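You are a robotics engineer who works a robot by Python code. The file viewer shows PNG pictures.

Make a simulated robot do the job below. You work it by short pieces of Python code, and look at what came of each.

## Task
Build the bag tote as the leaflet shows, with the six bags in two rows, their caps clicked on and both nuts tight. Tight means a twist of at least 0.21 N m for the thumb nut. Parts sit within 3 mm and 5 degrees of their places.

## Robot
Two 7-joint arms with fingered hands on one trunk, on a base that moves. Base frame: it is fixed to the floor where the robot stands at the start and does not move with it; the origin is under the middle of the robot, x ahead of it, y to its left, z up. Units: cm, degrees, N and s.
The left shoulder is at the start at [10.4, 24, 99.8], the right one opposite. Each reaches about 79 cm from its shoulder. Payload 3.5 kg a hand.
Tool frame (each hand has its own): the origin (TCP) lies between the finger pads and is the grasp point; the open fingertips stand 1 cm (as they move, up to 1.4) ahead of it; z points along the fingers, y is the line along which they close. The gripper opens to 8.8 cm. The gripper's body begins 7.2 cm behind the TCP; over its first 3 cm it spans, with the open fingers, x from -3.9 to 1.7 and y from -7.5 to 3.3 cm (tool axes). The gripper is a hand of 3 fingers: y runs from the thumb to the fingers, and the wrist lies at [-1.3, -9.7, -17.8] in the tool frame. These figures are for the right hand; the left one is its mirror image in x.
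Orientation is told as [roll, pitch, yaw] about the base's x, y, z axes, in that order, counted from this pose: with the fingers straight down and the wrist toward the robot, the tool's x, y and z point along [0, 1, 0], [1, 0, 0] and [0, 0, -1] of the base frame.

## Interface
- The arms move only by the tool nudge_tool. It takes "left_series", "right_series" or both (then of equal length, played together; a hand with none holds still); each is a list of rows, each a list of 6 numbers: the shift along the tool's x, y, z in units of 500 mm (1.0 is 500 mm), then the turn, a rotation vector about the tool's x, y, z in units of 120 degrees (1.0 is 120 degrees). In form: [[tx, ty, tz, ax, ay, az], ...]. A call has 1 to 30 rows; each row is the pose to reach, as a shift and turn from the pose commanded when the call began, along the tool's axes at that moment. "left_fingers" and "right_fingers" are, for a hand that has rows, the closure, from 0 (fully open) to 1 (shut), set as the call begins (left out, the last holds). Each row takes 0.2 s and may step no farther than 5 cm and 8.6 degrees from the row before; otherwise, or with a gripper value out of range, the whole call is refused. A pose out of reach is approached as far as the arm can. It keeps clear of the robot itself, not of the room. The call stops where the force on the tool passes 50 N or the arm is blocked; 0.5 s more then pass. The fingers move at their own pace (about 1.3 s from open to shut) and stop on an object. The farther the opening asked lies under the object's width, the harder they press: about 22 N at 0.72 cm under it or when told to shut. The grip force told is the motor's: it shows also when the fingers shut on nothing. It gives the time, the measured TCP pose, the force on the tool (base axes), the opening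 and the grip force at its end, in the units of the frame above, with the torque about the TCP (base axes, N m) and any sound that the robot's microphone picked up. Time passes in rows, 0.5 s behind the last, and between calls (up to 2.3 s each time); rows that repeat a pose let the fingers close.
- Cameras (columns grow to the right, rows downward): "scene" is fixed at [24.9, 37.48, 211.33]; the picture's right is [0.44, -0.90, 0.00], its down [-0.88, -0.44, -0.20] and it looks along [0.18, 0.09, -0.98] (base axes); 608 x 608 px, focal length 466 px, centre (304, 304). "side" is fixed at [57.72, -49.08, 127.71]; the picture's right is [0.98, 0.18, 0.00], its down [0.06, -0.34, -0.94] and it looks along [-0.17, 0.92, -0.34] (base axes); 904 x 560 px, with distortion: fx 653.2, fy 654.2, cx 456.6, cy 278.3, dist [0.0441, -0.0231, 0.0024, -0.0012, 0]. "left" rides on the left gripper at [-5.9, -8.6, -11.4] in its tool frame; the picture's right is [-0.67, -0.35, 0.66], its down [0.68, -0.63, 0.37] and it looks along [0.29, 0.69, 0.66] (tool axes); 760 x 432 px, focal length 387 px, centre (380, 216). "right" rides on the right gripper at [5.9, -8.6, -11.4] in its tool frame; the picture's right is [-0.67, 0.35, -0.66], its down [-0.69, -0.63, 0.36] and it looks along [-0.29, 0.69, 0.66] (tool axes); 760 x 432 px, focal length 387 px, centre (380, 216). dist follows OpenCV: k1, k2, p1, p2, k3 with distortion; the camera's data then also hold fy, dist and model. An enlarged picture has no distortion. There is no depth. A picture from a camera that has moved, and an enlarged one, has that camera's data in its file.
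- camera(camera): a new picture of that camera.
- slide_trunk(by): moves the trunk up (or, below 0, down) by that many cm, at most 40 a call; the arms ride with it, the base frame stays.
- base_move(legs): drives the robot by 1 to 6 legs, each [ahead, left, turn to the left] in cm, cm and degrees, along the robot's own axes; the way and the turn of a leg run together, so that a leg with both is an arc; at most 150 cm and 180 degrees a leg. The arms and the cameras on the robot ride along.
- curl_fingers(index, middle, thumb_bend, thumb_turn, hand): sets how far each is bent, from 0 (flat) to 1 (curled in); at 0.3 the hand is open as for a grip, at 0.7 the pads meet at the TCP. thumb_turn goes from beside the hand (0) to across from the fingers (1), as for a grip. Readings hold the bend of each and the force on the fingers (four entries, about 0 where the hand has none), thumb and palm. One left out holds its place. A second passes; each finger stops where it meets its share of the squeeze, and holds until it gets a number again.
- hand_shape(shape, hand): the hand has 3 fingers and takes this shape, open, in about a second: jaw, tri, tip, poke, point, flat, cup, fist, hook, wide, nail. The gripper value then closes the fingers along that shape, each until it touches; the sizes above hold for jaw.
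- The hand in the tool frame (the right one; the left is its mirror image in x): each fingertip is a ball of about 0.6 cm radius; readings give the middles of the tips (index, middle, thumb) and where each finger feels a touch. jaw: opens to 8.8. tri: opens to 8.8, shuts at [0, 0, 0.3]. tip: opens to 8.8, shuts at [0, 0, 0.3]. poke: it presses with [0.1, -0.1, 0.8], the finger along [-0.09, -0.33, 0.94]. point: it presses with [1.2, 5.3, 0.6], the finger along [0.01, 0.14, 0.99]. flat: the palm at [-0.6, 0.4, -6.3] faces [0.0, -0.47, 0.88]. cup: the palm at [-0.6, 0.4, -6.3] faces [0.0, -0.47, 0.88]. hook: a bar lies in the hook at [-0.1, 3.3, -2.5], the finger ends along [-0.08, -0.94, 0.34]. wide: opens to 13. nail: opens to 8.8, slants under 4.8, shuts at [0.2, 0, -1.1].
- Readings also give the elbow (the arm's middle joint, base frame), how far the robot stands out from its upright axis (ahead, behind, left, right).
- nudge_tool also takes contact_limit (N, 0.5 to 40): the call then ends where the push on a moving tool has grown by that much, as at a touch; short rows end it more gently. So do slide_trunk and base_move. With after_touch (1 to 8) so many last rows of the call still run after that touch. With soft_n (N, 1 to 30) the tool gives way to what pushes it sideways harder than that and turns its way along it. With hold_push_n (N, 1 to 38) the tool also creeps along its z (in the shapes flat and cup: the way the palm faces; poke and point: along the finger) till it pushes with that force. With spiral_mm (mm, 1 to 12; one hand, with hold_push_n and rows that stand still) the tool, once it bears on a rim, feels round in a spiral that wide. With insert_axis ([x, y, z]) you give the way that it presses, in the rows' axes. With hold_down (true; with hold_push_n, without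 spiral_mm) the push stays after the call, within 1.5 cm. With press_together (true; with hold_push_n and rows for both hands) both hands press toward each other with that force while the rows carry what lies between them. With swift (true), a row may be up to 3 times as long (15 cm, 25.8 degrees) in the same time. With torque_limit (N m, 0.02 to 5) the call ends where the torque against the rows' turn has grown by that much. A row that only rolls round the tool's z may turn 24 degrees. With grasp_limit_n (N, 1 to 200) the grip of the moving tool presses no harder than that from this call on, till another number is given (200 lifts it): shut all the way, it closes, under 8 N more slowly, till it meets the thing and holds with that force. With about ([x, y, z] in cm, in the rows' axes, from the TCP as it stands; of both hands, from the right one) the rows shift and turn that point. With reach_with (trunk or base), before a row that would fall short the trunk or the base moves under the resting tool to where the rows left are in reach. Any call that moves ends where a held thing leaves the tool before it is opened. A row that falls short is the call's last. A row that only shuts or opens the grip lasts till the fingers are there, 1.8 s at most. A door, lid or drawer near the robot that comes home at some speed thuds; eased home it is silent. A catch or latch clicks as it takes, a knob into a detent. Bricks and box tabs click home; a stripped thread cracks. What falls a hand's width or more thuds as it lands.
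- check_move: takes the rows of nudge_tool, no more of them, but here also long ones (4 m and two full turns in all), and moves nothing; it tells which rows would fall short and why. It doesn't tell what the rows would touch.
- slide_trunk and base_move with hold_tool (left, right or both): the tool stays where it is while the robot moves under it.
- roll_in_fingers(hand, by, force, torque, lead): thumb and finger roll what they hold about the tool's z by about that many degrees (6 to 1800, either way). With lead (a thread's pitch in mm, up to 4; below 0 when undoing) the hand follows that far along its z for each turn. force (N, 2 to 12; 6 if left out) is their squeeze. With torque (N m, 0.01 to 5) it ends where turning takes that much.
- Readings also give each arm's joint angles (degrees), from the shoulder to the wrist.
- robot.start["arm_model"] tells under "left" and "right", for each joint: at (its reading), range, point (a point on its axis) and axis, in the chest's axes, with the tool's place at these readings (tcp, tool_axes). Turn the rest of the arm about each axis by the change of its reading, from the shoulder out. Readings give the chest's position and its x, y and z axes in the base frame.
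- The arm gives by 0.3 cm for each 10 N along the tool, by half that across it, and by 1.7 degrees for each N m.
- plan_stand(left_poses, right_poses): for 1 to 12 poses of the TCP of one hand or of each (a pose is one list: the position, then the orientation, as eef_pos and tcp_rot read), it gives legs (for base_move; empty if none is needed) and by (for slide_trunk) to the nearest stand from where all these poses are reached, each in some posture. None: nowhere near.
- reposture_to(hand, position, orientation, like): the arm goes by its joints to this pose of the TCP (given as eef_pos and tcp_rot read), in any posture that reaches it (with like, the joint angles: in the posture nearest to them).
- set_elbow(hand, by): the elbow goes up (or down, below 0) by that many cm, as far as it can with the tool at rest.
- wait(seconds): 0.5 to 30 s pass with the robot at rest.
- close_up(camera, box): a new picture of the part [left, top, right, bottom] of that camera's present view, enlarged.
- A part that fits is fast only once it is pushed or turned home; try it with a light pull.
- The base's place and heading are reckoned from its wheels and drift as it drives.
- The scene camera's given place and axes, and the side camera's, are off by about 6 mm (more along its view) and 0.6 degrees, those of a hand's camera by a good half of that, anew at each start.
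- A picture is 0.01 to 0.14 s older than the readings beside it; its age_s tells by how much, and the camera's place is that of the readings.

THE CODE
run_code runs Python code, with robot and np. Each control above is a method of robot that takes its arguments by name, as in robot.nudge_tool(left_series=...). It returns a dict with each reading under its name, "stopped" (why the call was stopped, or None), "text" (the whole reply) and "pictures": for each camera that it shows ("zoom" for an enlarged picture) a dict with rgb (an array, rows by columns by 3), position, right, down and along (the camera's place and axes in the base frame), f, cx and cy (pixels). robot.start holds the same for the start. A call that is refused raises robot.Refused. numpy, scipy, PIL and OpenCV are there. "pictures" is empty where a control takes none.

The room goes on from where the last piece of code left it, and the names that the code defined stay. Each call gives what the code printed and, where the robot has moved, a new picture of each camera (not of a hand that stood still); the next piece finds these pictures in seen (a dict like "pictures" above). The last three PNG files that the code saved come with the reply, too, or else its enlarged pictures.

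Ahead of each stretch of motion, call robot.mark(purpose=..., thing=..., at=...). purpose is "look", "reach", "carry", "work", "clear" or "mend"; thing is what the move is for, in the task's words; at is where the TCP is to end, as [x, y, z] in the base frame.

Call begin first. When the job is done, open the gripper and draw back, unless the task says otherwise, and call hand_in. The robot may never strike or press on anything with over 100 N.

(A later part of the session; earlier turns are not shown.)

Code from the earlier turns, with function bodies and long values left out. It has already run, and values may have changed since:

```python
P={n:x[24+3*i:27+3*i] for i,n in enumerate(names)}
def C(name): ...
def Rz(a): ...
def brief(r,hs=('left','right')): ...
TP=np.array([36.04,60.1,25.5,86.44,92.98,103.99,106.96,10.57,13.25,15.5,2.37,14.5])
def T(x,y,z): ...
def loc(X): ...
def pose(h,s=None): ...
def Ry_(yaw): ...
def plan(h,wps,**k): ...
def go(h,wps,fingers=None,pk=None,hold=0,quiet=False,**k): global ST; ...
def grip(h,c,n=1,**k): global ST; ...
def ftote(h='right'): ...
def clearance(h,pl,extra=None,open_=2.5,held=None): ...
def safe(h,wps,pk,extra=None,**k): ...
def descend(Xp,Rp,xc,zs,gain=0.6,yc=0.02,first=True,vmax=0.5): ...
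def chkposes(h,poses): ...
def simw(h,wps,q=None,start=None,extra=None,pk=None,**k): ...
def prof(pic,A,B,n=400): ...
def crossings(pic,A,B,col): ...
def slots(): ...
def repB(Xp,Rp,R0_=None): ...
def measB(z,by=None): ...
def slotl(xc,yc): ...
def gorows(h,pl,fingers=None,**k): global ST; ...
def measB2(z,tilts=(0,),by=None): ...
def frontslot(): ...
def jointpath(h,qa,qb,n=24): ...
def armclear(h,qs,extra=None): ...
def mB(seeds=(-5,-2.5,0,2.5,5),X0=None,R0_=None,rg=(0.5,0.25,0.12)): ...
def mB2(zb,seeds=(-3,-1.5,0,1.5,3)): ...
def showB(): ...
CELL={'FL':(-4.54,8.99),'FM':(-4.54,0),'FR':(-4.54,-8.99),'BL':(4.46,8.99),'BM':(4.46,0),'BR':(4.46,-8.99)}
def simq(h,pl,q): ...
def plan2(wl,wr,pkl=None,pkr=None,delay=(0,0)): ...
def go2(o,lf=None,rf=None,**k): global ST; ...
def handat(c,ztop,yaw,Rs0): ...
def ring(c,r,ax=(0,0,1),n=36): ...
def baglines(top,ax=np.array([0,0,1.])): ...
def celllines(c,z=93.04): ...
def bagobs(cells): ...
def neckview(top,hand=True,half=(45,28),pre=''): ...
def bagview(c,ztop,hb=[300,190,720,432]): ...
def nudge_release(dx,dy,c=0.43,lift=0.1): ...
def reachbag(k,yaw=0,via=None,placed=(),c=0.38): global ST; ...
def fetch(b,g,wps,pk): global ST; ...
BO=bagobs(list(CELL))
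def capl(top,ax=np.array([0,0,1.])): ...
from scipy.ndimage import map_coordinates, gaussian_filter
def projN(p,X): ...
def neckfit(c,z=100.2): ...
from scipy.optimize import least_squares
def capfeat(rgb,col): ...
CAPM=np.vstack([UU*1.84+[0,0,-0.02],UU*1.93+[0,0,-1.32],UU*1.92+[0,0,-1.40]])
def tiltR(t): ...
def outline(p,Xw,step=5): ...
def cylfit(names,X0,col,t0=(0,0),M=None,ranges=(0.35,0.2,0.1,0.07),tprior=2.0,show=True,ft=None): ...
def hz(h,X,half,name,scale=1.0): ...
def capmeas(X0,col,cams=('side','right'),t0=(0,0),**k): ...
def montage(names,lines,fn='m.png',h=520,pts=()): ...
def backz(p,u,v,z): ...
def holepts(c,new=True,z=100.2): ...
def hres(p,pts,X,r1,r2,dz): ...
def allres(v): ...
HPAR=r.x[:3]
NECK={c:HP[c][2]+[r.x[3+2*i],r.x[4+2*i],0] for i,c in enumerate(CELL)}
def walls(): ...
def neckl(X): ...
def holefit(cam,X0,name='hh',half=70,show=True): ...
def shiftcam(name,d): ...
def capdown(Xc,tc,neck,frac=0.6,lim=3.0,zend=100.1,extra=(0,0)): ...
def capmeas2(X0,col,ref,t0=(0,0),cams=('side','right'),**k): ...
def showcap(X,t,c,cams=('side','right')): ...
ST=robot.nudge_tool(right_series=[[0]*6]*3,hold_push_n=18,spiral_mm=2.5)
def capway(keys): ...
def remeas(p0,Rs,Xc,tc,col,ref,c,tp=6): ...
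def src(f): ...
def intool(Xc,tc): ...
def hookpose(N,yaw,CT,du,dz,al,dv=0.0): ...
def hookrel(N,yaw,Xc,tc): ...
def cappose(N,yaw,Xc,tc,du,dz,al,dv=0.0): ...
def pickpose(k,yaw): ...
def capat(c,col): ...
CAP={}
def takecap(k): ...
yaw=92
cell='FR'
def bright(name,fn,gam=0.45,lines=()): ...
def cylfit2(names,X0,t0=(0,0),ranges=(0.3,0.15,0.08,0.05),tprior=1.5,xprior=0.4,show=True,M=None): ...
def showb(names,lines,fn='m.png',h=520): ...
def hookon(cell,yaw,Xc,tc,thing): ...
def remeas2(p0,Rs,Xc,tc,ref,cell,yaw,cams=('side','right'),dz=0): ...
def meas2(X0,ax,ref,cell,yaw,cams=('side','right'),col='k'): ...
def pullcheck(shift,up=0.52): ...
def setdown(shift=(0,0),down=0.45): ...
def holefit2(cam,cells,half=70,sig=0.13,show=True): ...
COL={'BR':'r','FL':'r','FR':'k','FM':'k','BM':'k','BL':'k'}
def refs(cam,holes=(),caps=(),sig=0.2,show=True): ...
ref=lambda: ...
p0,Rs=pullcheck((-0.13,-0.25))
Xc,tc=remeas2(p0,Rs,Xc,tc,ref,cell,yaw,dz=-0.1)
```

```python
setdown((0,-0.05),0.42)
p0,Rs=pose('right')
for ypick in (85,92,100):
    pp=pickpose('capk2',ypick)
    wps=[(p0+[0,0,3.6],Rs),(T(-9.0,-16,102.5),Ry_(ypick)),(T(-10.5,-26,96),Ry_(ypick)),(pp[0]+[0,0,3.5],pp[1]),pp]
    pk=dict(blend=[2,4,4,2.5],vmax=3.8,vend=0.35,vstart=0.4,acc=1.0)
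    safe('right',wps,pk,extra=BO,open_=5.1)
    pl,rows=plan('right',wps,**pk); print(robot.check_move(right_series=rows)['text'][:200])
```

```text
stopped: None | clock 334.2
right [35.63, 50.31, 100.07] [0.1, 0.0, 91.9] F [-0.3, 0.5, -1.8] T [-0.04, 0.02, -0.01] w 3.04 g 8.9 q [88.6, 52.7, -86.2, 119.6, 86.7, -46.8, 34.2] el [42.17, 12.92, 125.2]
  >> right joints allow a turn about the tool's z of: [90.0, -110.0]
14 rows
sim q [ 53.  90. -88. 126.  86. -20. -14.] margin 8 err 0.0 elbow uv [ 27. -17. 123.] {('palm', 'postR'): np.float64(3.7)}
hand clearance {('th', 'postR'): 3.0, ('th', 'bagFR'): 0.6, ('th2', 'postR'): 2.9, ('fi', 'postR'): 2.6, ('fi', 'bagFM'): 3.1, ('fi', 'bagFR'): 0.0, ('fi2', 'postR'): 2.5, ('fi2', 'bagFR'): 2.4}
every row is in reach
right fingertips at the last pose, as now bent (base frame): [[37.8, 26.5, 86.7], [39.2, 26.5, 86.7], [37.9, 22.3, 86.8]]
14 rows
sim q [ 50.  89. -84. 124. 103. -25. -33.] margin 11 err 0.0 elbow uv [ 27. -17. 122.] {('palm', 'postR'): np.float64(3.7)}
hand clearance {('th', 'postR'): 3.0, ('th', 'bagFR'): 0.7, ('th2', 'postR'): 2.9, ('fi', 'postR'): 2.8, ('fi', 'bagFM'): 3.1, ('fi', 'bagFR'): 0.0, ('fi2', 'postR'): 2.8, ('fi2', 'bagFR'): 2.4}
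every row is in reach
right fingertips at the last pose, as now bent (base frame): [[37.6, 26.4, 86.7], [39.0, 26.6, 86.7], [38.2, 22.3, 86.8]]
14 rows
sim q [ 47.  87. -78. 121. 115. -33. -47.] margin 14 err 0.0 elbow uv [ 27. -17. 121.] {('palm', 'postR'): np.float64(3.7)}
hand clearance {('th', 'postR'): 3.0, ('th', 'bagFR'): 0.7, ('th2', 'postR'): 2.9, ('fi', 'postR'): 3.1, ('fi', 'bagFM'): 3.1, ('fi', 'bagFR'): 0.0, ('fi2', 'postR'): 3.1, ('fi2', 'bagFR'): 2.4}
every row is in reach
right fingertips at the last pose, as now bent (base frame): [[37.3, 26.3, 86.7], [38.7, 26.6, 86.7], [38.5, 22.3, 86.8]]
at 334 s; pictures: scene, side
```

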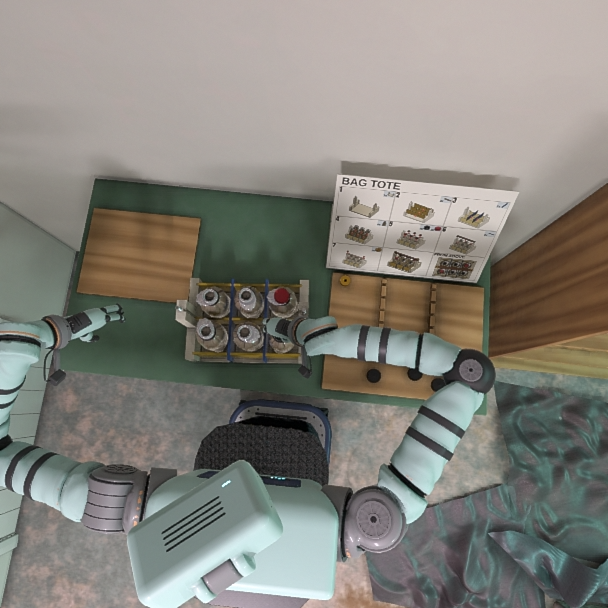

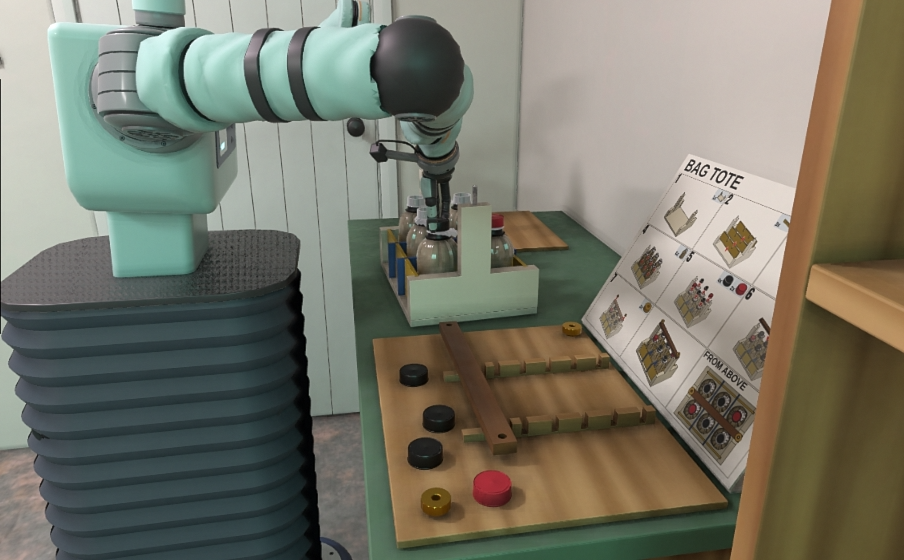

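```python
p0,Rs=pose('right'); ypick=95; pp=pickpose('capk2',ypick)
wps=[(p0+[0,0,3.6],Rs),(T(-9.0,-16,102.5),Ry_(ypick)),(T(-10.5,-26,96),Ry_(ypick)),(pp[0]+[0,0,3.5],pp[1]),pp]
robot.mark(purpose='clear',thing='black cap',at=[float(v) for v in p0+[0,0,3.6]])
grip('right',0.42)
robot.mark(purpose='reach',thing='black cap',at=[float(v) for v in pp[0]])
go('right',wps,pk=pk); print(pose('right')[0]-pp[0])
def capat(c):
    X0=T(*CELL[c],100.5); hz('scene',X0-[0,0,.7],16,'c'+c); pc=C('c'+c)
    if COL[c]=='r': X,t=cylfit(['c'+c],X0,'r',tprior=0.05,show=False)
    else: X,t=cylfit2(['c'+c],X0,tprior=0.05,ranges=(0.4,0.2,0.1,0.06),M=np.r_[CAPM[CAPM[:,2]>-0.1],CAPM[CAPM[:,2]<-1]],show=False)
    X=backz(pc,*[np.array([v]) for v in projN(pc,X)],100.5)[0]
    print(c,'cap off',(loc(X)[:2]-CELL[c]).round(2)); return X
CAP['FR']=capat('FR'); CAP['BR']=capat('BR')
up=np.array([0,0,1.])
showb(['cFR','cBR'],capl(CAP['FR'],up)+capl(CAP['BR'],up),'m0.png',h=400)
def pickcheck(k):
    hz('side',P[k]-[0,0,.7],45,'kside'); hz('right',P[k]-[0,0,.7],110,'kright'); p=C('kright')
    X,t=(cylfit2(['kright'],P[k],tprior=0.05,xprior=0.15) if 'k' in k[3:] else cylfit(['kright'],P[k],'r',tprior=0.05)); X=backz(p,*[np.array([v]) for v in projN(p,X-[0,0,.7])],86.63)[0]+[0,0,.7]
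    p0,Rs=pose('right'); print('in tool: known',Rs.T@(P[k]-p0),'seen',Rs.T@(X-p0))
    showb(['kside','kright'],capl(P[k],up),'m.png',h=450)
pickcheck('capk2')
```

```text
stopped: None | clock 335.6
right [35.61, 50.35, 100.06] [0.1, 0.1, 91.9] F [0.3, -0.3, 0.3] T [-0.01, -0.02, 0.02] w 5.03 g 0.1 q [88.6, 52.6, -86.2, 119.5, 86.8, -46.8, 34.2] el [41.91, 13.0, 125.14]
  >> right joints allow a turn about the tool's z of: [90.0, -110.0]
tips [[0.5, 3.14, 0.28], [-0.98, 3.09, 0.27], [0.05, -3.22, 0.29]] ff [0.1, 0.1, 0.0, 0.0, 0.1, 0.0]
stopped: None | clock 339.4
right [37.98, 24.32, 86.94] [-0.3, 0.2, 95.1] F [0.1, 0.2, 0.2] T [-0.03, -0.05, 0.01] w 5.04 g 0.1 q [56.9, 89.2, -91.1, 123.8, 108.7, -23.9, -41.6] el [32.02, -6.09, 122.99]
  >> right joints allow a turn about the tool's z of: [0.0, -240.0]
[-0.15 -0.16 -0.1 ]
FR cap off [0.09 0.02]
BR cap off [0.21 0.11]
cyl2 [('kright', 117, 0.005)] top [-13.68 -33.11  87.37] tilt tote [ 0. -0.]
in tool: known [-0.37  0.19 -0.39] seen [-0.35  0.28 -0.39]
at 339 s; pictures: scene, right, side, m0.png, m.png
```

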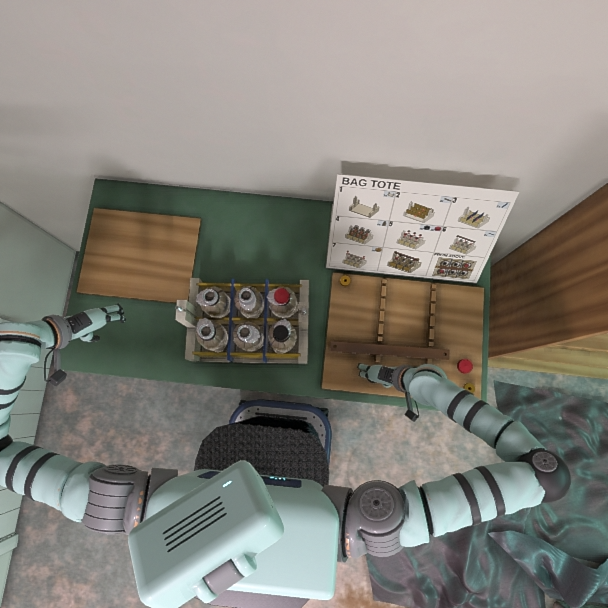

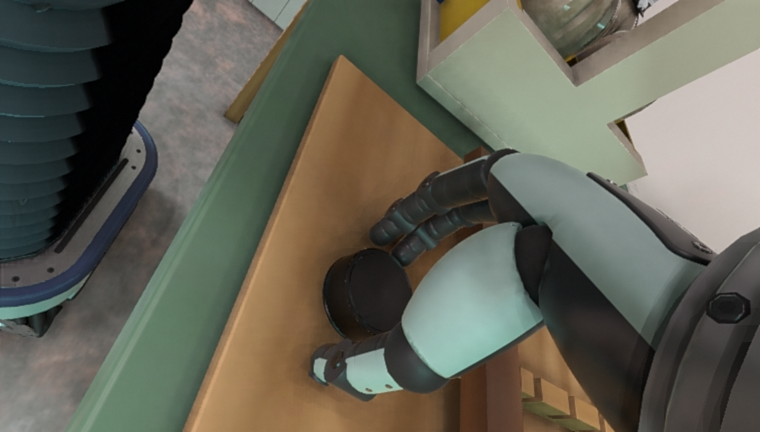

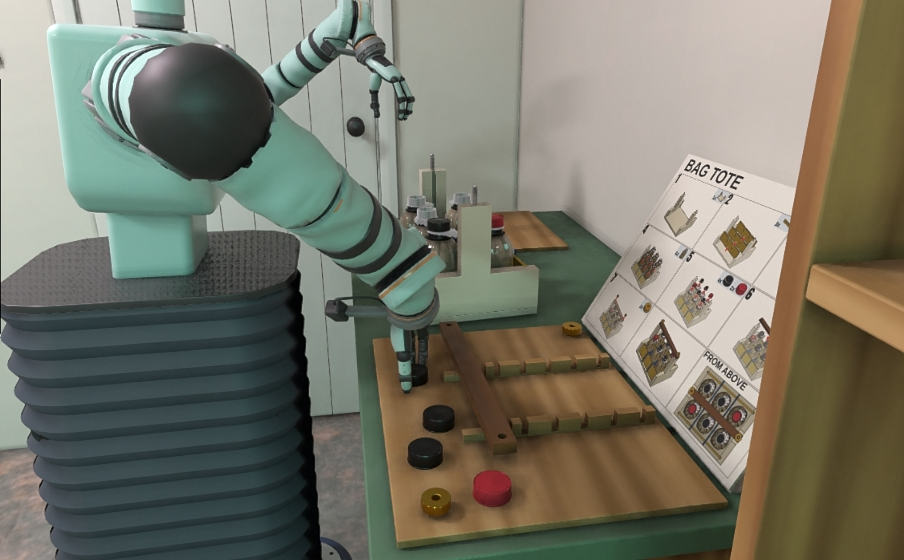

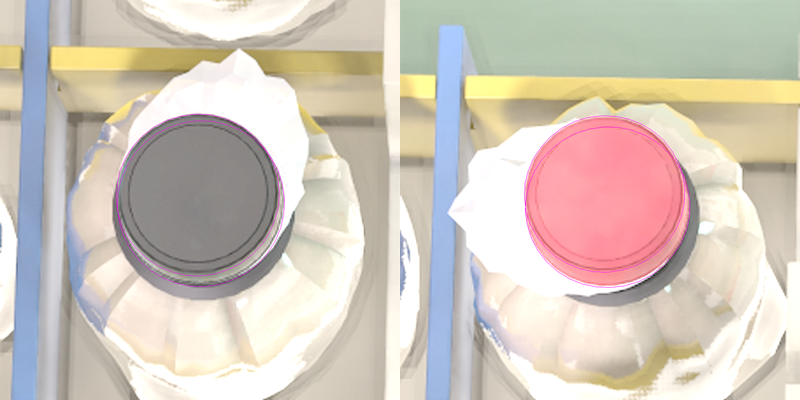

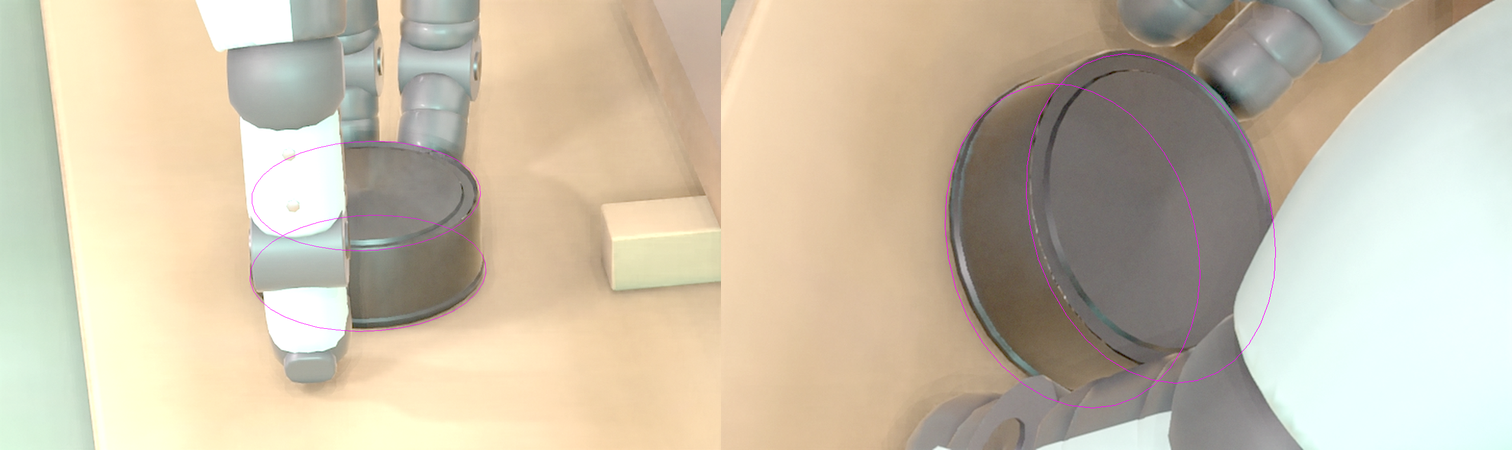

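```python
def takecap(dx=0,dy=0,dz=0):
    p0,Rs=pose('right'); gorows('right',[(p0+Rs@[dx,dy,0]+[0,0,dz],Rs)]*3,fingers=0.62,grasp_limit_n=9)
    grip('right',1.0,grasp_limit_n=9)
    p0,Rs=pose('right'); f=np.array(ST['right_fingertips'])
    r=least_squares(lambda v:np.linalg.norm(f[:,:2]-v[:2],axis=1)-v[2],[-.2,0,2.2]); print('tips centre',r.x.round(2))
    return p0,Rs
def inhand(k):
    hz('right',P[k]-[0,0,.7],110,'kright'); p=C('kright'); p0,Rs=pose('right'); X0=p0+Rs@[-.28,.1,0]; X0[2]=87.33
    X,t=(cylfit2(['kright'],X0,tprior=1,xprior=0.15) if 'k' in k[3:] else cylfit(['kright'],X0,'r',tprior=1)); showb(['kright'],capl(X,tiltR(t)@up),'m0.png',h=400)
    X=backz(p,*[np.array([v]) for v in projN(p,X-[0,0,.7])],86.66)[0]+[0,0,.7]
    CT=(Rs.T@(X-[0,0,1.42]-p0),Rs.T@up); print('CT',CT,t); return CT
pP,RP=takecap(-0.1,0.13,0.04); CT=inhand('capk2')
yaw=92; cell='FM'; NB=NECK[cell]-[0,0,0.04]
hp=hookpose(NB,yaw,CT,0.3,0.75,10)
wps=[(pP+[0,0,3.5],RP),(T(-10.5,-26,96),Ry_(94)),(T(-8.8,-15,103.5),Ry_(yaw)),(hp[0]+[0,0,2.6],hp[1]),hp]; pk=dict(blend=[2.5,4,4,1.8],vmax=3.8,vend=0.3,vstart=0.4,acc=1.0)
safe('right',wps,pk,extra=BO,held={'cap':([-.2,0,0.2],[-.2,0,0.4],2.0)})
pl,rows=plan('right',wps,**pk); print(robot.check_move(right_series=rows)['text'][:100])
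```

```text
stopped: None | clock 341.2
right [38.22, 24.46, 87.02] [-0.3, 0.1, 95.1] F [-0.5, -0.2, -0.3] T [-0.01, 0.01, 0.0] w 3.04 g 6.1 q [57.1, 88.8, -91.0, 123.5, 108.6, -24.1, -41.1] el [32.01, -5.79, 123.16]
  >> right joints allow a turn about the tool's z of: [0.0, -240.0]
tips [[0.5, 2.09, 0.25], [-0.9, 2.08, 0.31], [0.04, -2.16, 0.32]] ff [4.0, 1.6, 0.0, 0.1, 5.6, 0.0]
tips centre [-0.19  0.01  2.19]
cyl2 [('kright', 104, 0.004)] top [-13.64 -33.18  87.34] tilt tote [ 0.21 -0.21]
CT (array([-0.13,  0.07,  1.08]), array([-0.01, -0.  , -1.  ])) [ 0.28 -0.1 ]
17 rows
sim q [ 95.  31. -81. 102. 101. -66.  42.] margin 11 err 0.0 elbow uv [ 47.   9. 125.] {}
hand clearance {('th', 'bagFM'): 0.9, ('th', 'bagFR'): 2.9, ('fi', 'bagFM'): -0.4, ('fi', 'bagFR'): 1.7, ('fi2', 'bagFM'): 2.9, ('cap', 'postR'): 3.5, ('cap', 'bagFM'): -0.1, ('cap', 'bagFR'): 1.3}
every row is in reach
right fingertips at the last pose, as now bent (base frame): [[31.5, 60.8, 101
at 341 s; pictures: scene, right, side, m0.png
```

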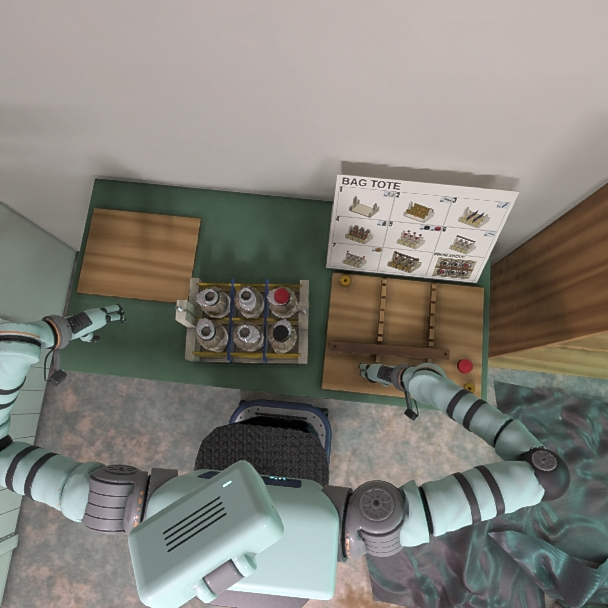

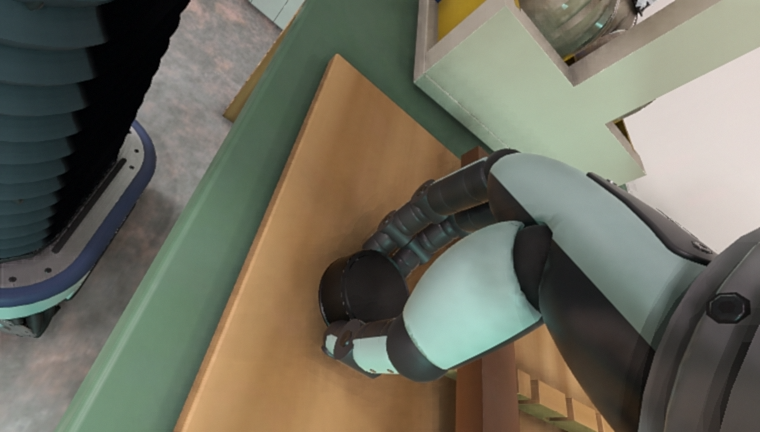

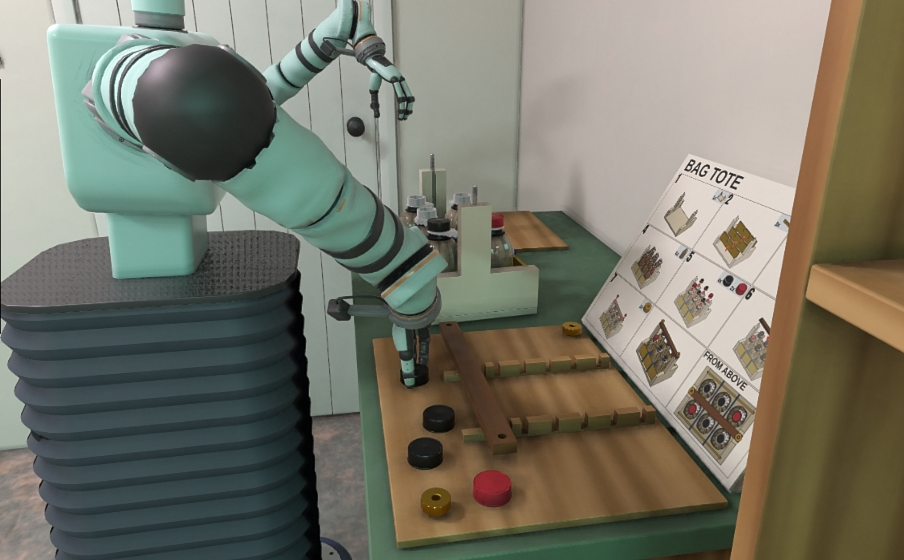

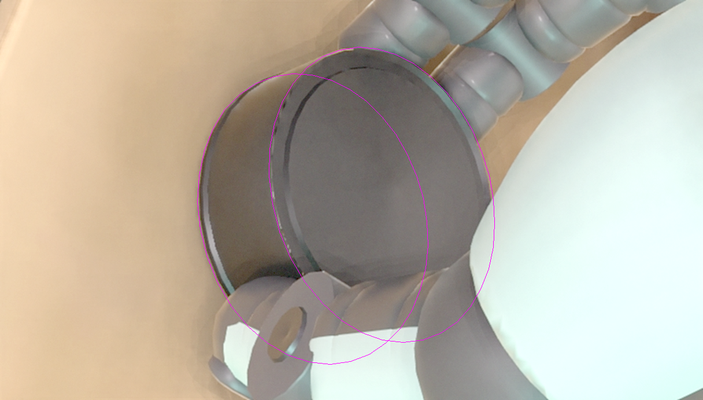

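```python
robot.mark(purpose='carry',thing='black cap',at=[float(v) for v in hp[0]])
go('right',wps,pk=pk)
p0,Rs=pose('right'); print(p0-hp[0])
ax=Rs@CT[1]; X0=p0+Rs@CT[0]+1.42*ax; t0=np.degrees([-ax[1],ax[0]])
ref=lambda:refs('right',['FL'],['FR','BR'][:0])
d=ref(); Xc,tc=meas2(X0-d,ax,ref,cell,yaw); print('pred',loc(X0),intool(Xc,tc))
```

```text
stopped: None | clock 345.7
right [32.12, 58.7, 101.94] [0.0, 10.0, 91.9] F [0.6, -0.4, -0.3] T [0.01, 0.01, -0.02] w 3.12 g 6.3 q [100.7, 32.2, -87.8, 103.5, 101.2, -58.4, 40.7] el [41.09, 25.3, 128.52]
  >> right joints allow a turn about the tool's z of: [80.0, -90.0]
[ 0.2   0.04 -0.05]
refs [('FL', 0.0)] seen minus known [-0.01 -0.05 -0.05]
refs [('FL', 0.0)] seen minus known [-0.01 -0.05 -0.05]
cyl2 [('kside', 61, 0.004), ('kright', 96, 0.006)] top [ -3.97   0.32 102.41] tilt tote [-9.24  3.85]
du 0.38 dv -0.25 dz 0.85  tilt u 10.0 v 0.3
cap top off cell [0.57 0.32]
pred [ -4.04   0.29 102.26] (array([-0.19,  0.1 ,  0.93]), array([ 0.,  0., -1.]))
at 346 s; pictures: scene, right, side, m.png
```

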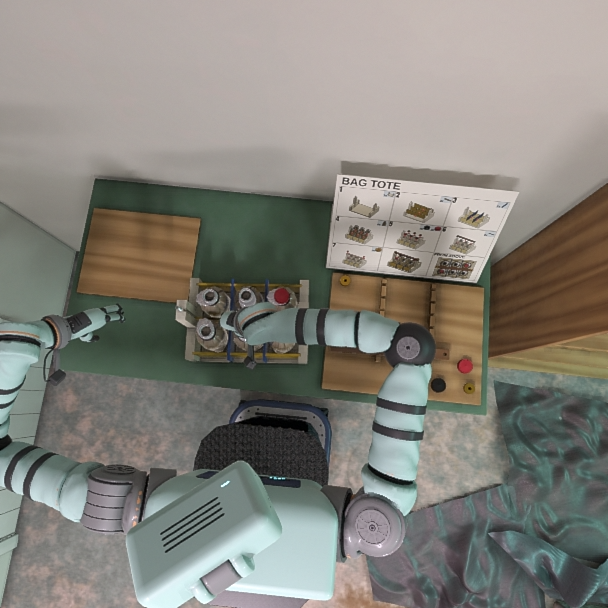

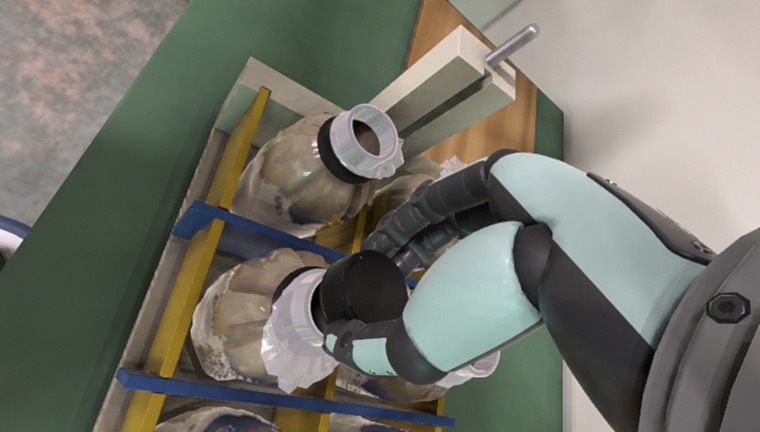

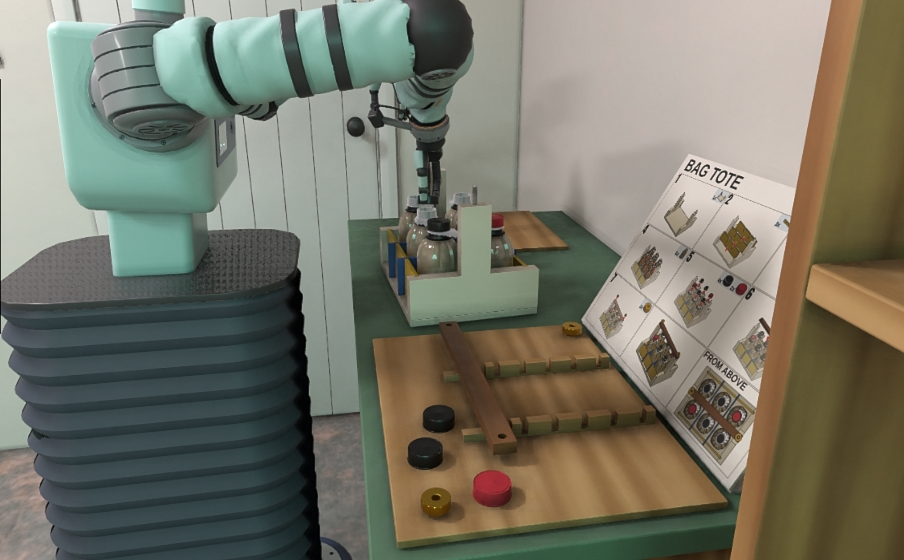

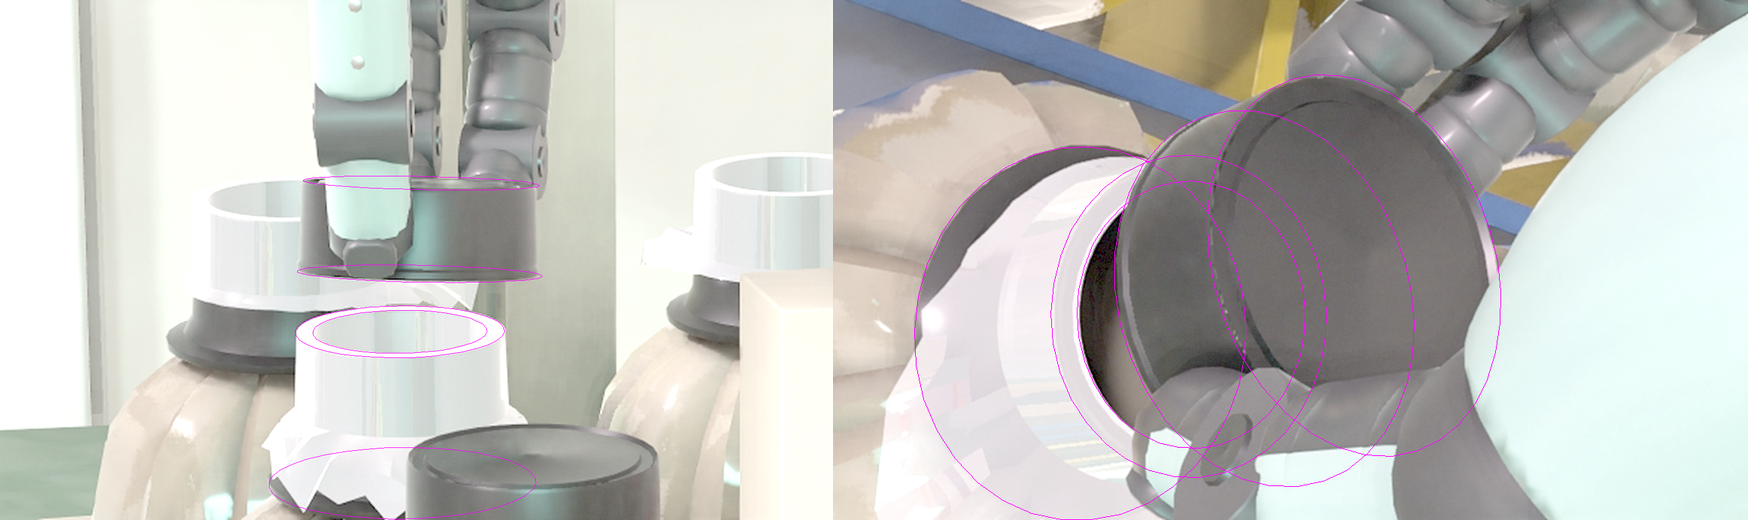

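```python
tc=(np.array(tc)+t0)/2
p0,Rs=hookon(cell,yaw,Xc,tc,'black cap')
Xc,tc=remeas2(p0,Rs,Xc,tc,ref,cell,yaw,dz=0.1)
```

```text
stopped: stopped in row 13 (right hand): the force on the tool changed by as much as was asked; the commanded pose now lies on the row's line, as far along as the tool got | clock 349.1
right [31.83, 58.2, 100.04] [0.0, 0.4, 91.8] F [-0.3, -0.1, 0.9] T [0.02, 0.02, 0.01] w 3.11 g 8.9 q [93.2, 36.6, -86.9, 110.7, 83.0, -50.0, 45.9] el [42.2, 22.11, 125.18]
  >> right joints allow a turn about the tool's z of: [100.0, -110.0] | heard: snap | stopped in row 13 (right hand): the force on the tool changed by as much as was asked; the commanded pose now lies on the row's line, as far along as the tool got
read minus asked [-0.06  0.06  0.37] [6.1, 2.5, 0.0, 0.1, 7.5, 0.0]
refs [('FL', 0.0)] seen minus known [-0.01 -0.02 -0.04]
cyl2 [('kside', 82, 0.014), ('kright', 96, 0.007)] top [ -4.43  -0.2  100.46] tilt tote [0.42 0.08]
du -0.02 dv -0.04 dz -1.12  tilt u -0.4 v -0.2
cap top off cell [ 0.11 -0.2 ]
at 349 s; pictures: scene, right, side, m.png
```

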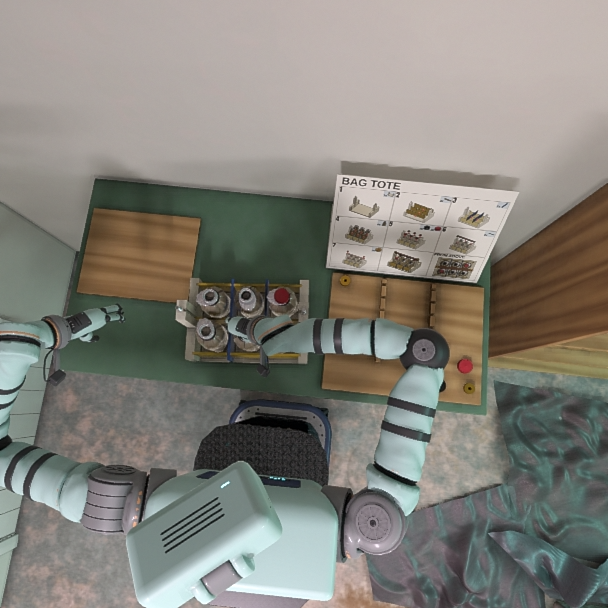

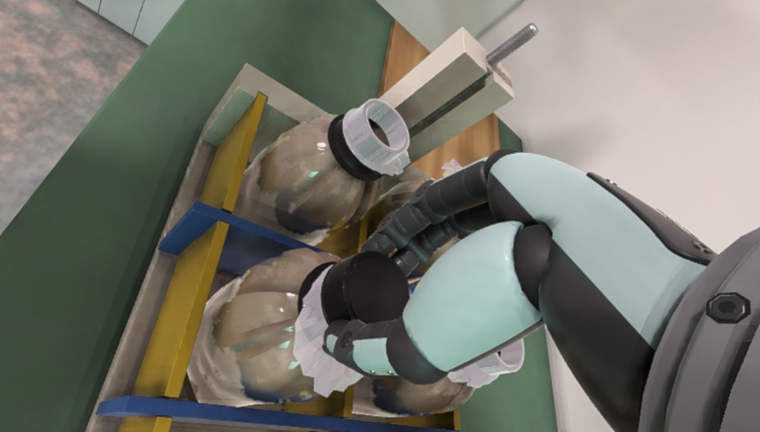

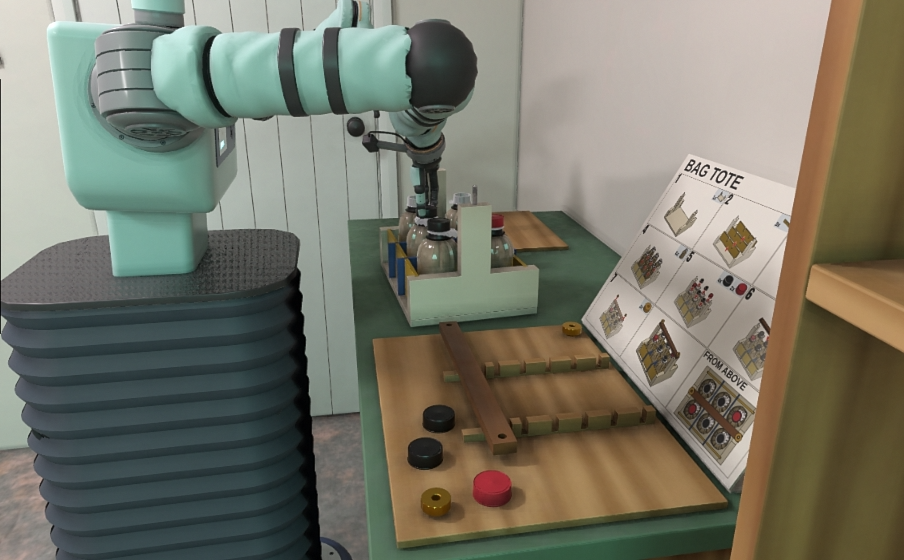

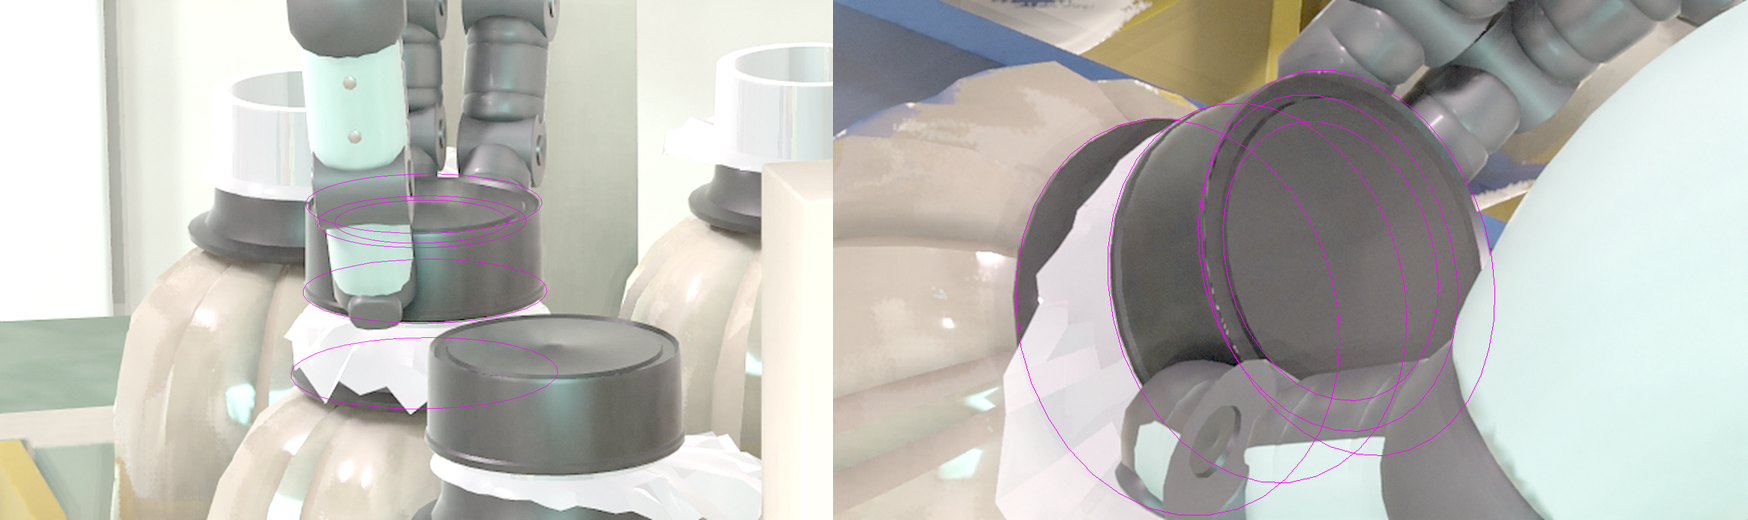

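```python
p0,Rs=pullcheck((-0.09,0.17),0.48)
Xc,tc=remeas2(p0,Rs,Xc,tc,ref,cell,yaw,dz=-0.1)
off=loc(Xc)[:2]-CELL[cell]; print(off)
if ST['right_ft_force'][2]<-2: setdown(np.clip(-0.7*off,-0.12,0.12),0.47)
X0=P['capk3'].copy(); hz('side',X0-[0,0,.7],38,'kside'); hz('scene',X0-[0,0,.7],20,'kscene'); X,t=cylfit(['kside','kscene'],X0,'k',tprior=0.1)
pq=C('kside'); X=backz(pq,*[np.array([v]) for v in projN(pq,X)],87.34)[0]; print(loc(X))
p0,Rs=pose('right')
for ypick,mid in ((10,[(T(-1,-10,109),Ry_(60)),(T(0,-25,107),Ry_(30)),(T(-8,-40,96),Ry_(12))]),(20,[(T(-7,-12,104.5),Ry_(75)),(T(-3,-27,100),Ry_(45)),(T(-8,-40,94),Ry_(22))]),(100,[(T(-8.5,-14,104),Ry_(96)),(T(-10,-30,97),Ry_(100))]),(115,[(T(-8.5,-14,104),Ry_(100)),(T(-10,-30,97),Ry_(110))])):
    pp=pickpose('capk3',ypick)
    wps=[(p0+[0,0,3.8],Rs)]+mid+[(pp[0]+[0,0,3.5],pp[1]),pp]
    pk=dict(blend=[2]+[5]*len(mid)+[2.5],vmax=4.0,vend=0.35,vstart=0.4,acc=1.0)
    print('--',ypick); safe('right',wps,pk,extra=BO,open_=5.1)
    pl,rows=plan('right',wps,**pk); print(robot.check_move(right_series=rows)['text'][:200])
```

```text
stopped: None | clock 350.1
right [31.64, 58.3, 100.42] [0.0, 0.4, 91.8] F [-0.4, -0.4, -2.8] T [-0.01, 0.03, -0.01] w 2.98 g 9.0 q [93.7, 36.6, -86.7, 111.2, 83.3, -50.4, 46.6] el [41.85, 22.07, 125.65]
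  >> right joints allow a turn about the tool's z of: [100.0, -110.0]
moved [-0.13  0.17  0.38]
refs [('FL', 0.0)] seen minus known [-0.05 -0.01 -0.05]
cyl2 [('kside', 73, 0.008), ('kright', 98, 0.007)] top [ -4.57  -0.   100.7 ] tilt tote [0.06 1.19]
du 0.09 dv 0.19 dz -0.88  tilt u 0.4 v -1.1
cap top off cell [-0.03 -0.  ]
[-0.03 -0.  ]
stopped: None | clock 352.2
right [31.61, 58.24, 100.03] [0.0, 0.2, 91.8] F [-1.6, -0.8, 1.5] T [-0.02, 0.0, 0.05] w 3.03 g 6.3 q [93.3, 36.3, -86.8, 110.8, 82.8, -50.2, 46.5] el [41.99, 22.16, 125.18]
  >> right joints allow a turn about the tool's z of: [100.0, -110.0]
cyl [('kside', 171, 0.008), ('kscene', 0, None)] top [-12.85 -43.87  87.18] tilt tote [1.36 0.81]
[-12.91 -44.13  87.34]
-- 10
22 rows
sim q [ 47.  95. -88. 133.  26. -58. 119.] margin 6 err 0.0 elbow uv [ 24. -18. 124.] {}
hand clearance {('th', 'postR'): 2.9, ('th', 'bagFM'): 0.8, ('fi', 'postR'): 1.0, ('fi', 'bagFL'): 3.2, ('fi', 'bagFM'): -0.1, ('fi2', 'postR'): 3.3, ('fi2', 'bagFM'): 2.3}
every row is in reach
right fingertips at the last pose, as now bent (base frame): [[45.8, 16.4, 86.6], [46.1, 15.0, 86.6], [41.7, 15.1, 86.7]]
-- 20
19 rows
sim q [ 41.  97. -83. 132.  22. -47. 107.] margin 8 err 0.0 elbow uv [ 23. -18. 124.] {('palm', 'postR'): np.float64(2.6)}
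hand clearance {('th', 'bagFM'): 0.8, ('th', 'bagFR'): 2.9, ('fi', 'postR'): -0.8, ('fi', 'bagFL'): 3.2, ('fi', 'bagFM'): -0.1, ('fi', 'bagFR'): 1.9, ('fi2', 'postR'): 0.3, ('fi2', 'bagFM'): 2.3}
every row is in reach
right fingertips at the last pose, as now bent (base frame): [[45.6, 16.7, 86.6], [46.1, 15.4, 86.6], [41.8, 14.8, 86.7]]
-- 100
19 rows
sim q [ 34.  92. -64. 105. 144. -48. -75.] margin 14 err 0.0 elbow uv [ 24. -18. 122.] {}
hand clearance {('th', 'bagFM'): 0.8, ('th', 'bagFR'): 2.7, ('fi', 'postR'): 3.4, ('fi', 'bagFL'): 3.1, ('fi', 'bagFM'): -0.1, ('fi', 'bagFR'): 1.7, ('fi2', 'postR'): 3.5, ('fi2', 'bagFM'): 2.2}
every row is in reach
right fingertips at the last pose, as now bent (base frame): [[42.9, 17.1, 86.6], [44.3, 17.5, 86.6], [44.2, 13.1, 86.7]]
-- 115
19 rows
sim q [ 34.  88. -61. 100. 146. -63. -80.] margin 15 err 0.0 elbow uv [ 25. -18. 120.] {}
hand clearance {('th', 'bagFM'): 0.8, ('th', 'bagFR'): 2.7, ('fi', 'bagFL'): 3.1, ('fi', 'bagFM'): -0.1, ('fi', 'bagFR'): 1.7, ('fi2', 'bagFM'): 2.2}
every row is in reach
right fingertips at the last pose, as now bent (base frame): [[42.5, 16.8, 86.6], [43.7, 17.5, 86.6], [44.8, 13.2, 86.7]]
at 352 s; pictures: scene, side, m.png
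```

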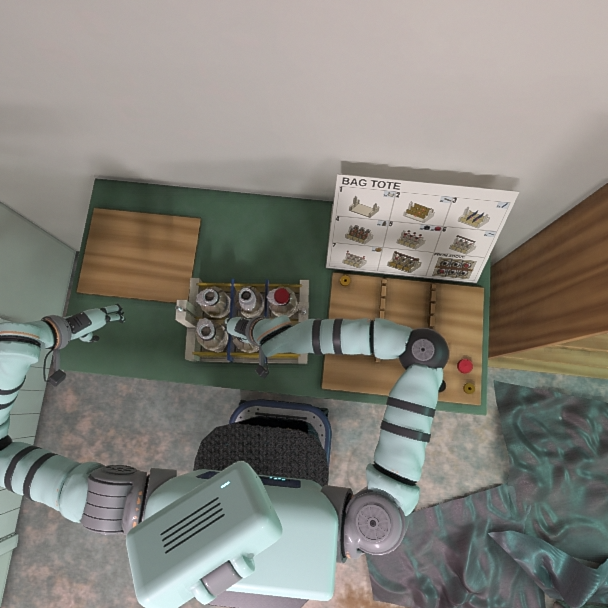

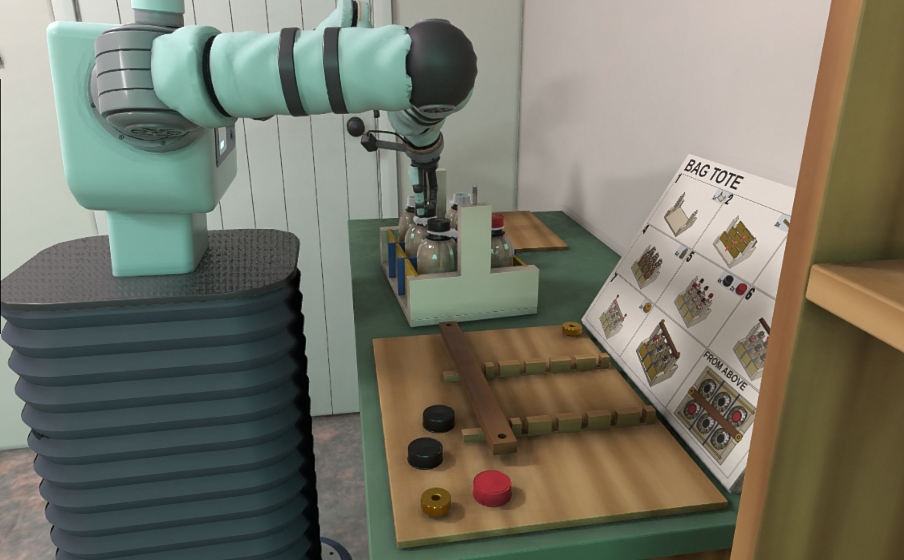

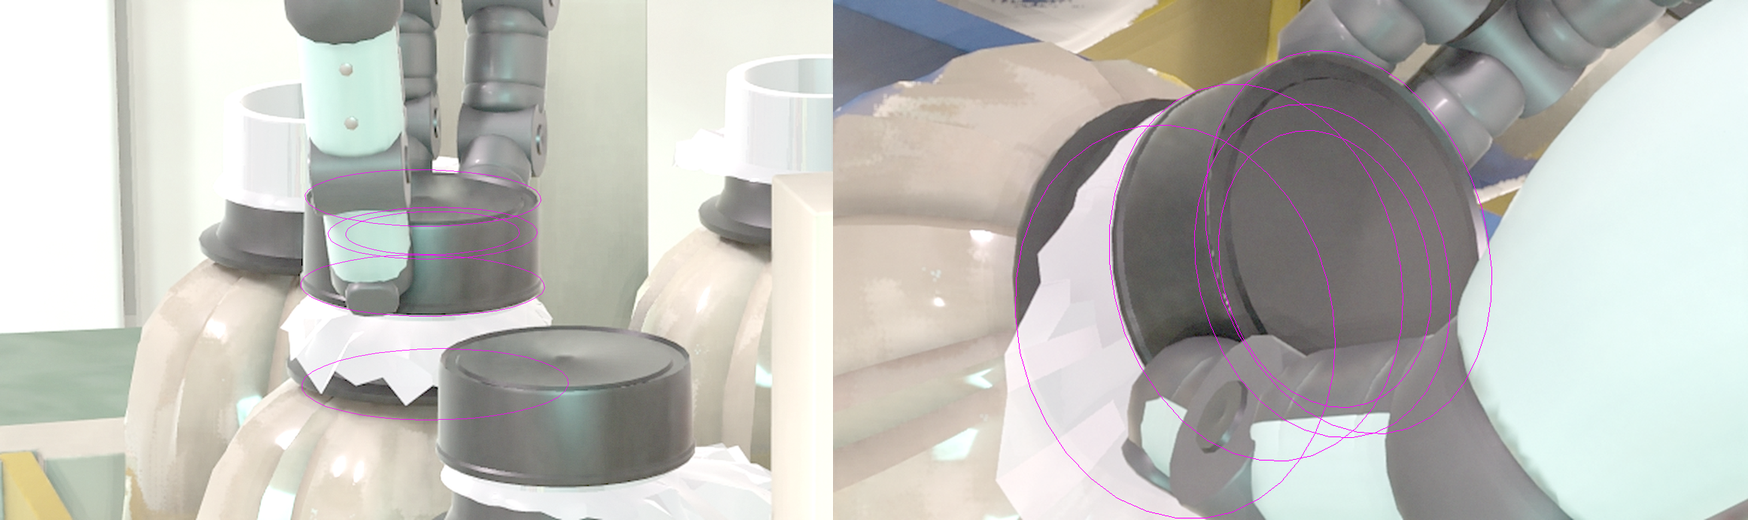

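```python
P['capk3']=T(-12.92,-44.07,87.33)
p0,Rs=pose('right'); ypick=103; pp=pickpose('capk3',ypick)
wps=[(p0+[0,0,3.8],Rs),(T(-8.5,-14,104),Ry_(97)),(T(-10,-30,97),Ry_(102)),(pp[0]+[0,0,3.5],pp[1]),pp]
pk=dict(blend=[2,5,5,2.5],vmax=4.0,vend=0.3,vstart=0.4,acc=1.0)
robot.mark(purpose='clear',thing='black cap',at=[float(v) for v in p0+[0,0,3.8]])
grip('right',0.42)
robot.mark(purpose='reach',thing='black cap',at=[float(v) for v in pp[0]])
go('right',wps,pk=pk); print(pose('right')[0]-pp[0])
CAP['FM']=capat('FM')
showb(['cFM'],capl(CAP['FM'],up),'m0.png',h=400)
pickcheck('capk3')
```

```text
stopped: None | clock 353.6
right [31.63, 58.3, 100.23] [-0.2, 0.3, 91.8] F [-0.4, 0.7, -0.5] T [0.0, 0.0, -0.04] w 5.14 g 0.1 q [93.2, 36.3, -86.9, 110.8, 82.8, -50.2, 46.5] el [41.99, 22.16, 125.18]
  >> right joints allow a turn about the tool's z of: [100.0, -110.0]
tips [[0.41, 3.08, 0.33], [-0.88, 3.12, 0.34], [0.03, -3.3, 0.24]] ff [0.1, 0.1, 0.0, 0.0, 0.0, 0.1]
stopped: None | clock 357.9
right [43.74, 15.04, 86.89] [0.1, -0.1, 103.2] F [0.2, -2.1, 10.7] T [0.05, 0.07, 0.01] w 5.15 g 0.2 q [46.4, 92.3, -79.8, 103.5, 150.4, -47.3, -83.1] el [29.64, -7.46, 123.21]
  >> right joints allow a turn about the tool's z of: [40.0, -200.0]
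[ 0.13  0.04 -0.15]
FM cap off [-0.28  0.02]
cyl2 [('kright', 131, 0.004)] top [-12.9  -44.03  87.34] tilt tote [ 0. -0.]
in tool: known [-0.06  0.04 -0.44] seen [-0.08  0.09 -0.44]
at 358 s; pictures: scene, right, side, m0.png, m.png
```

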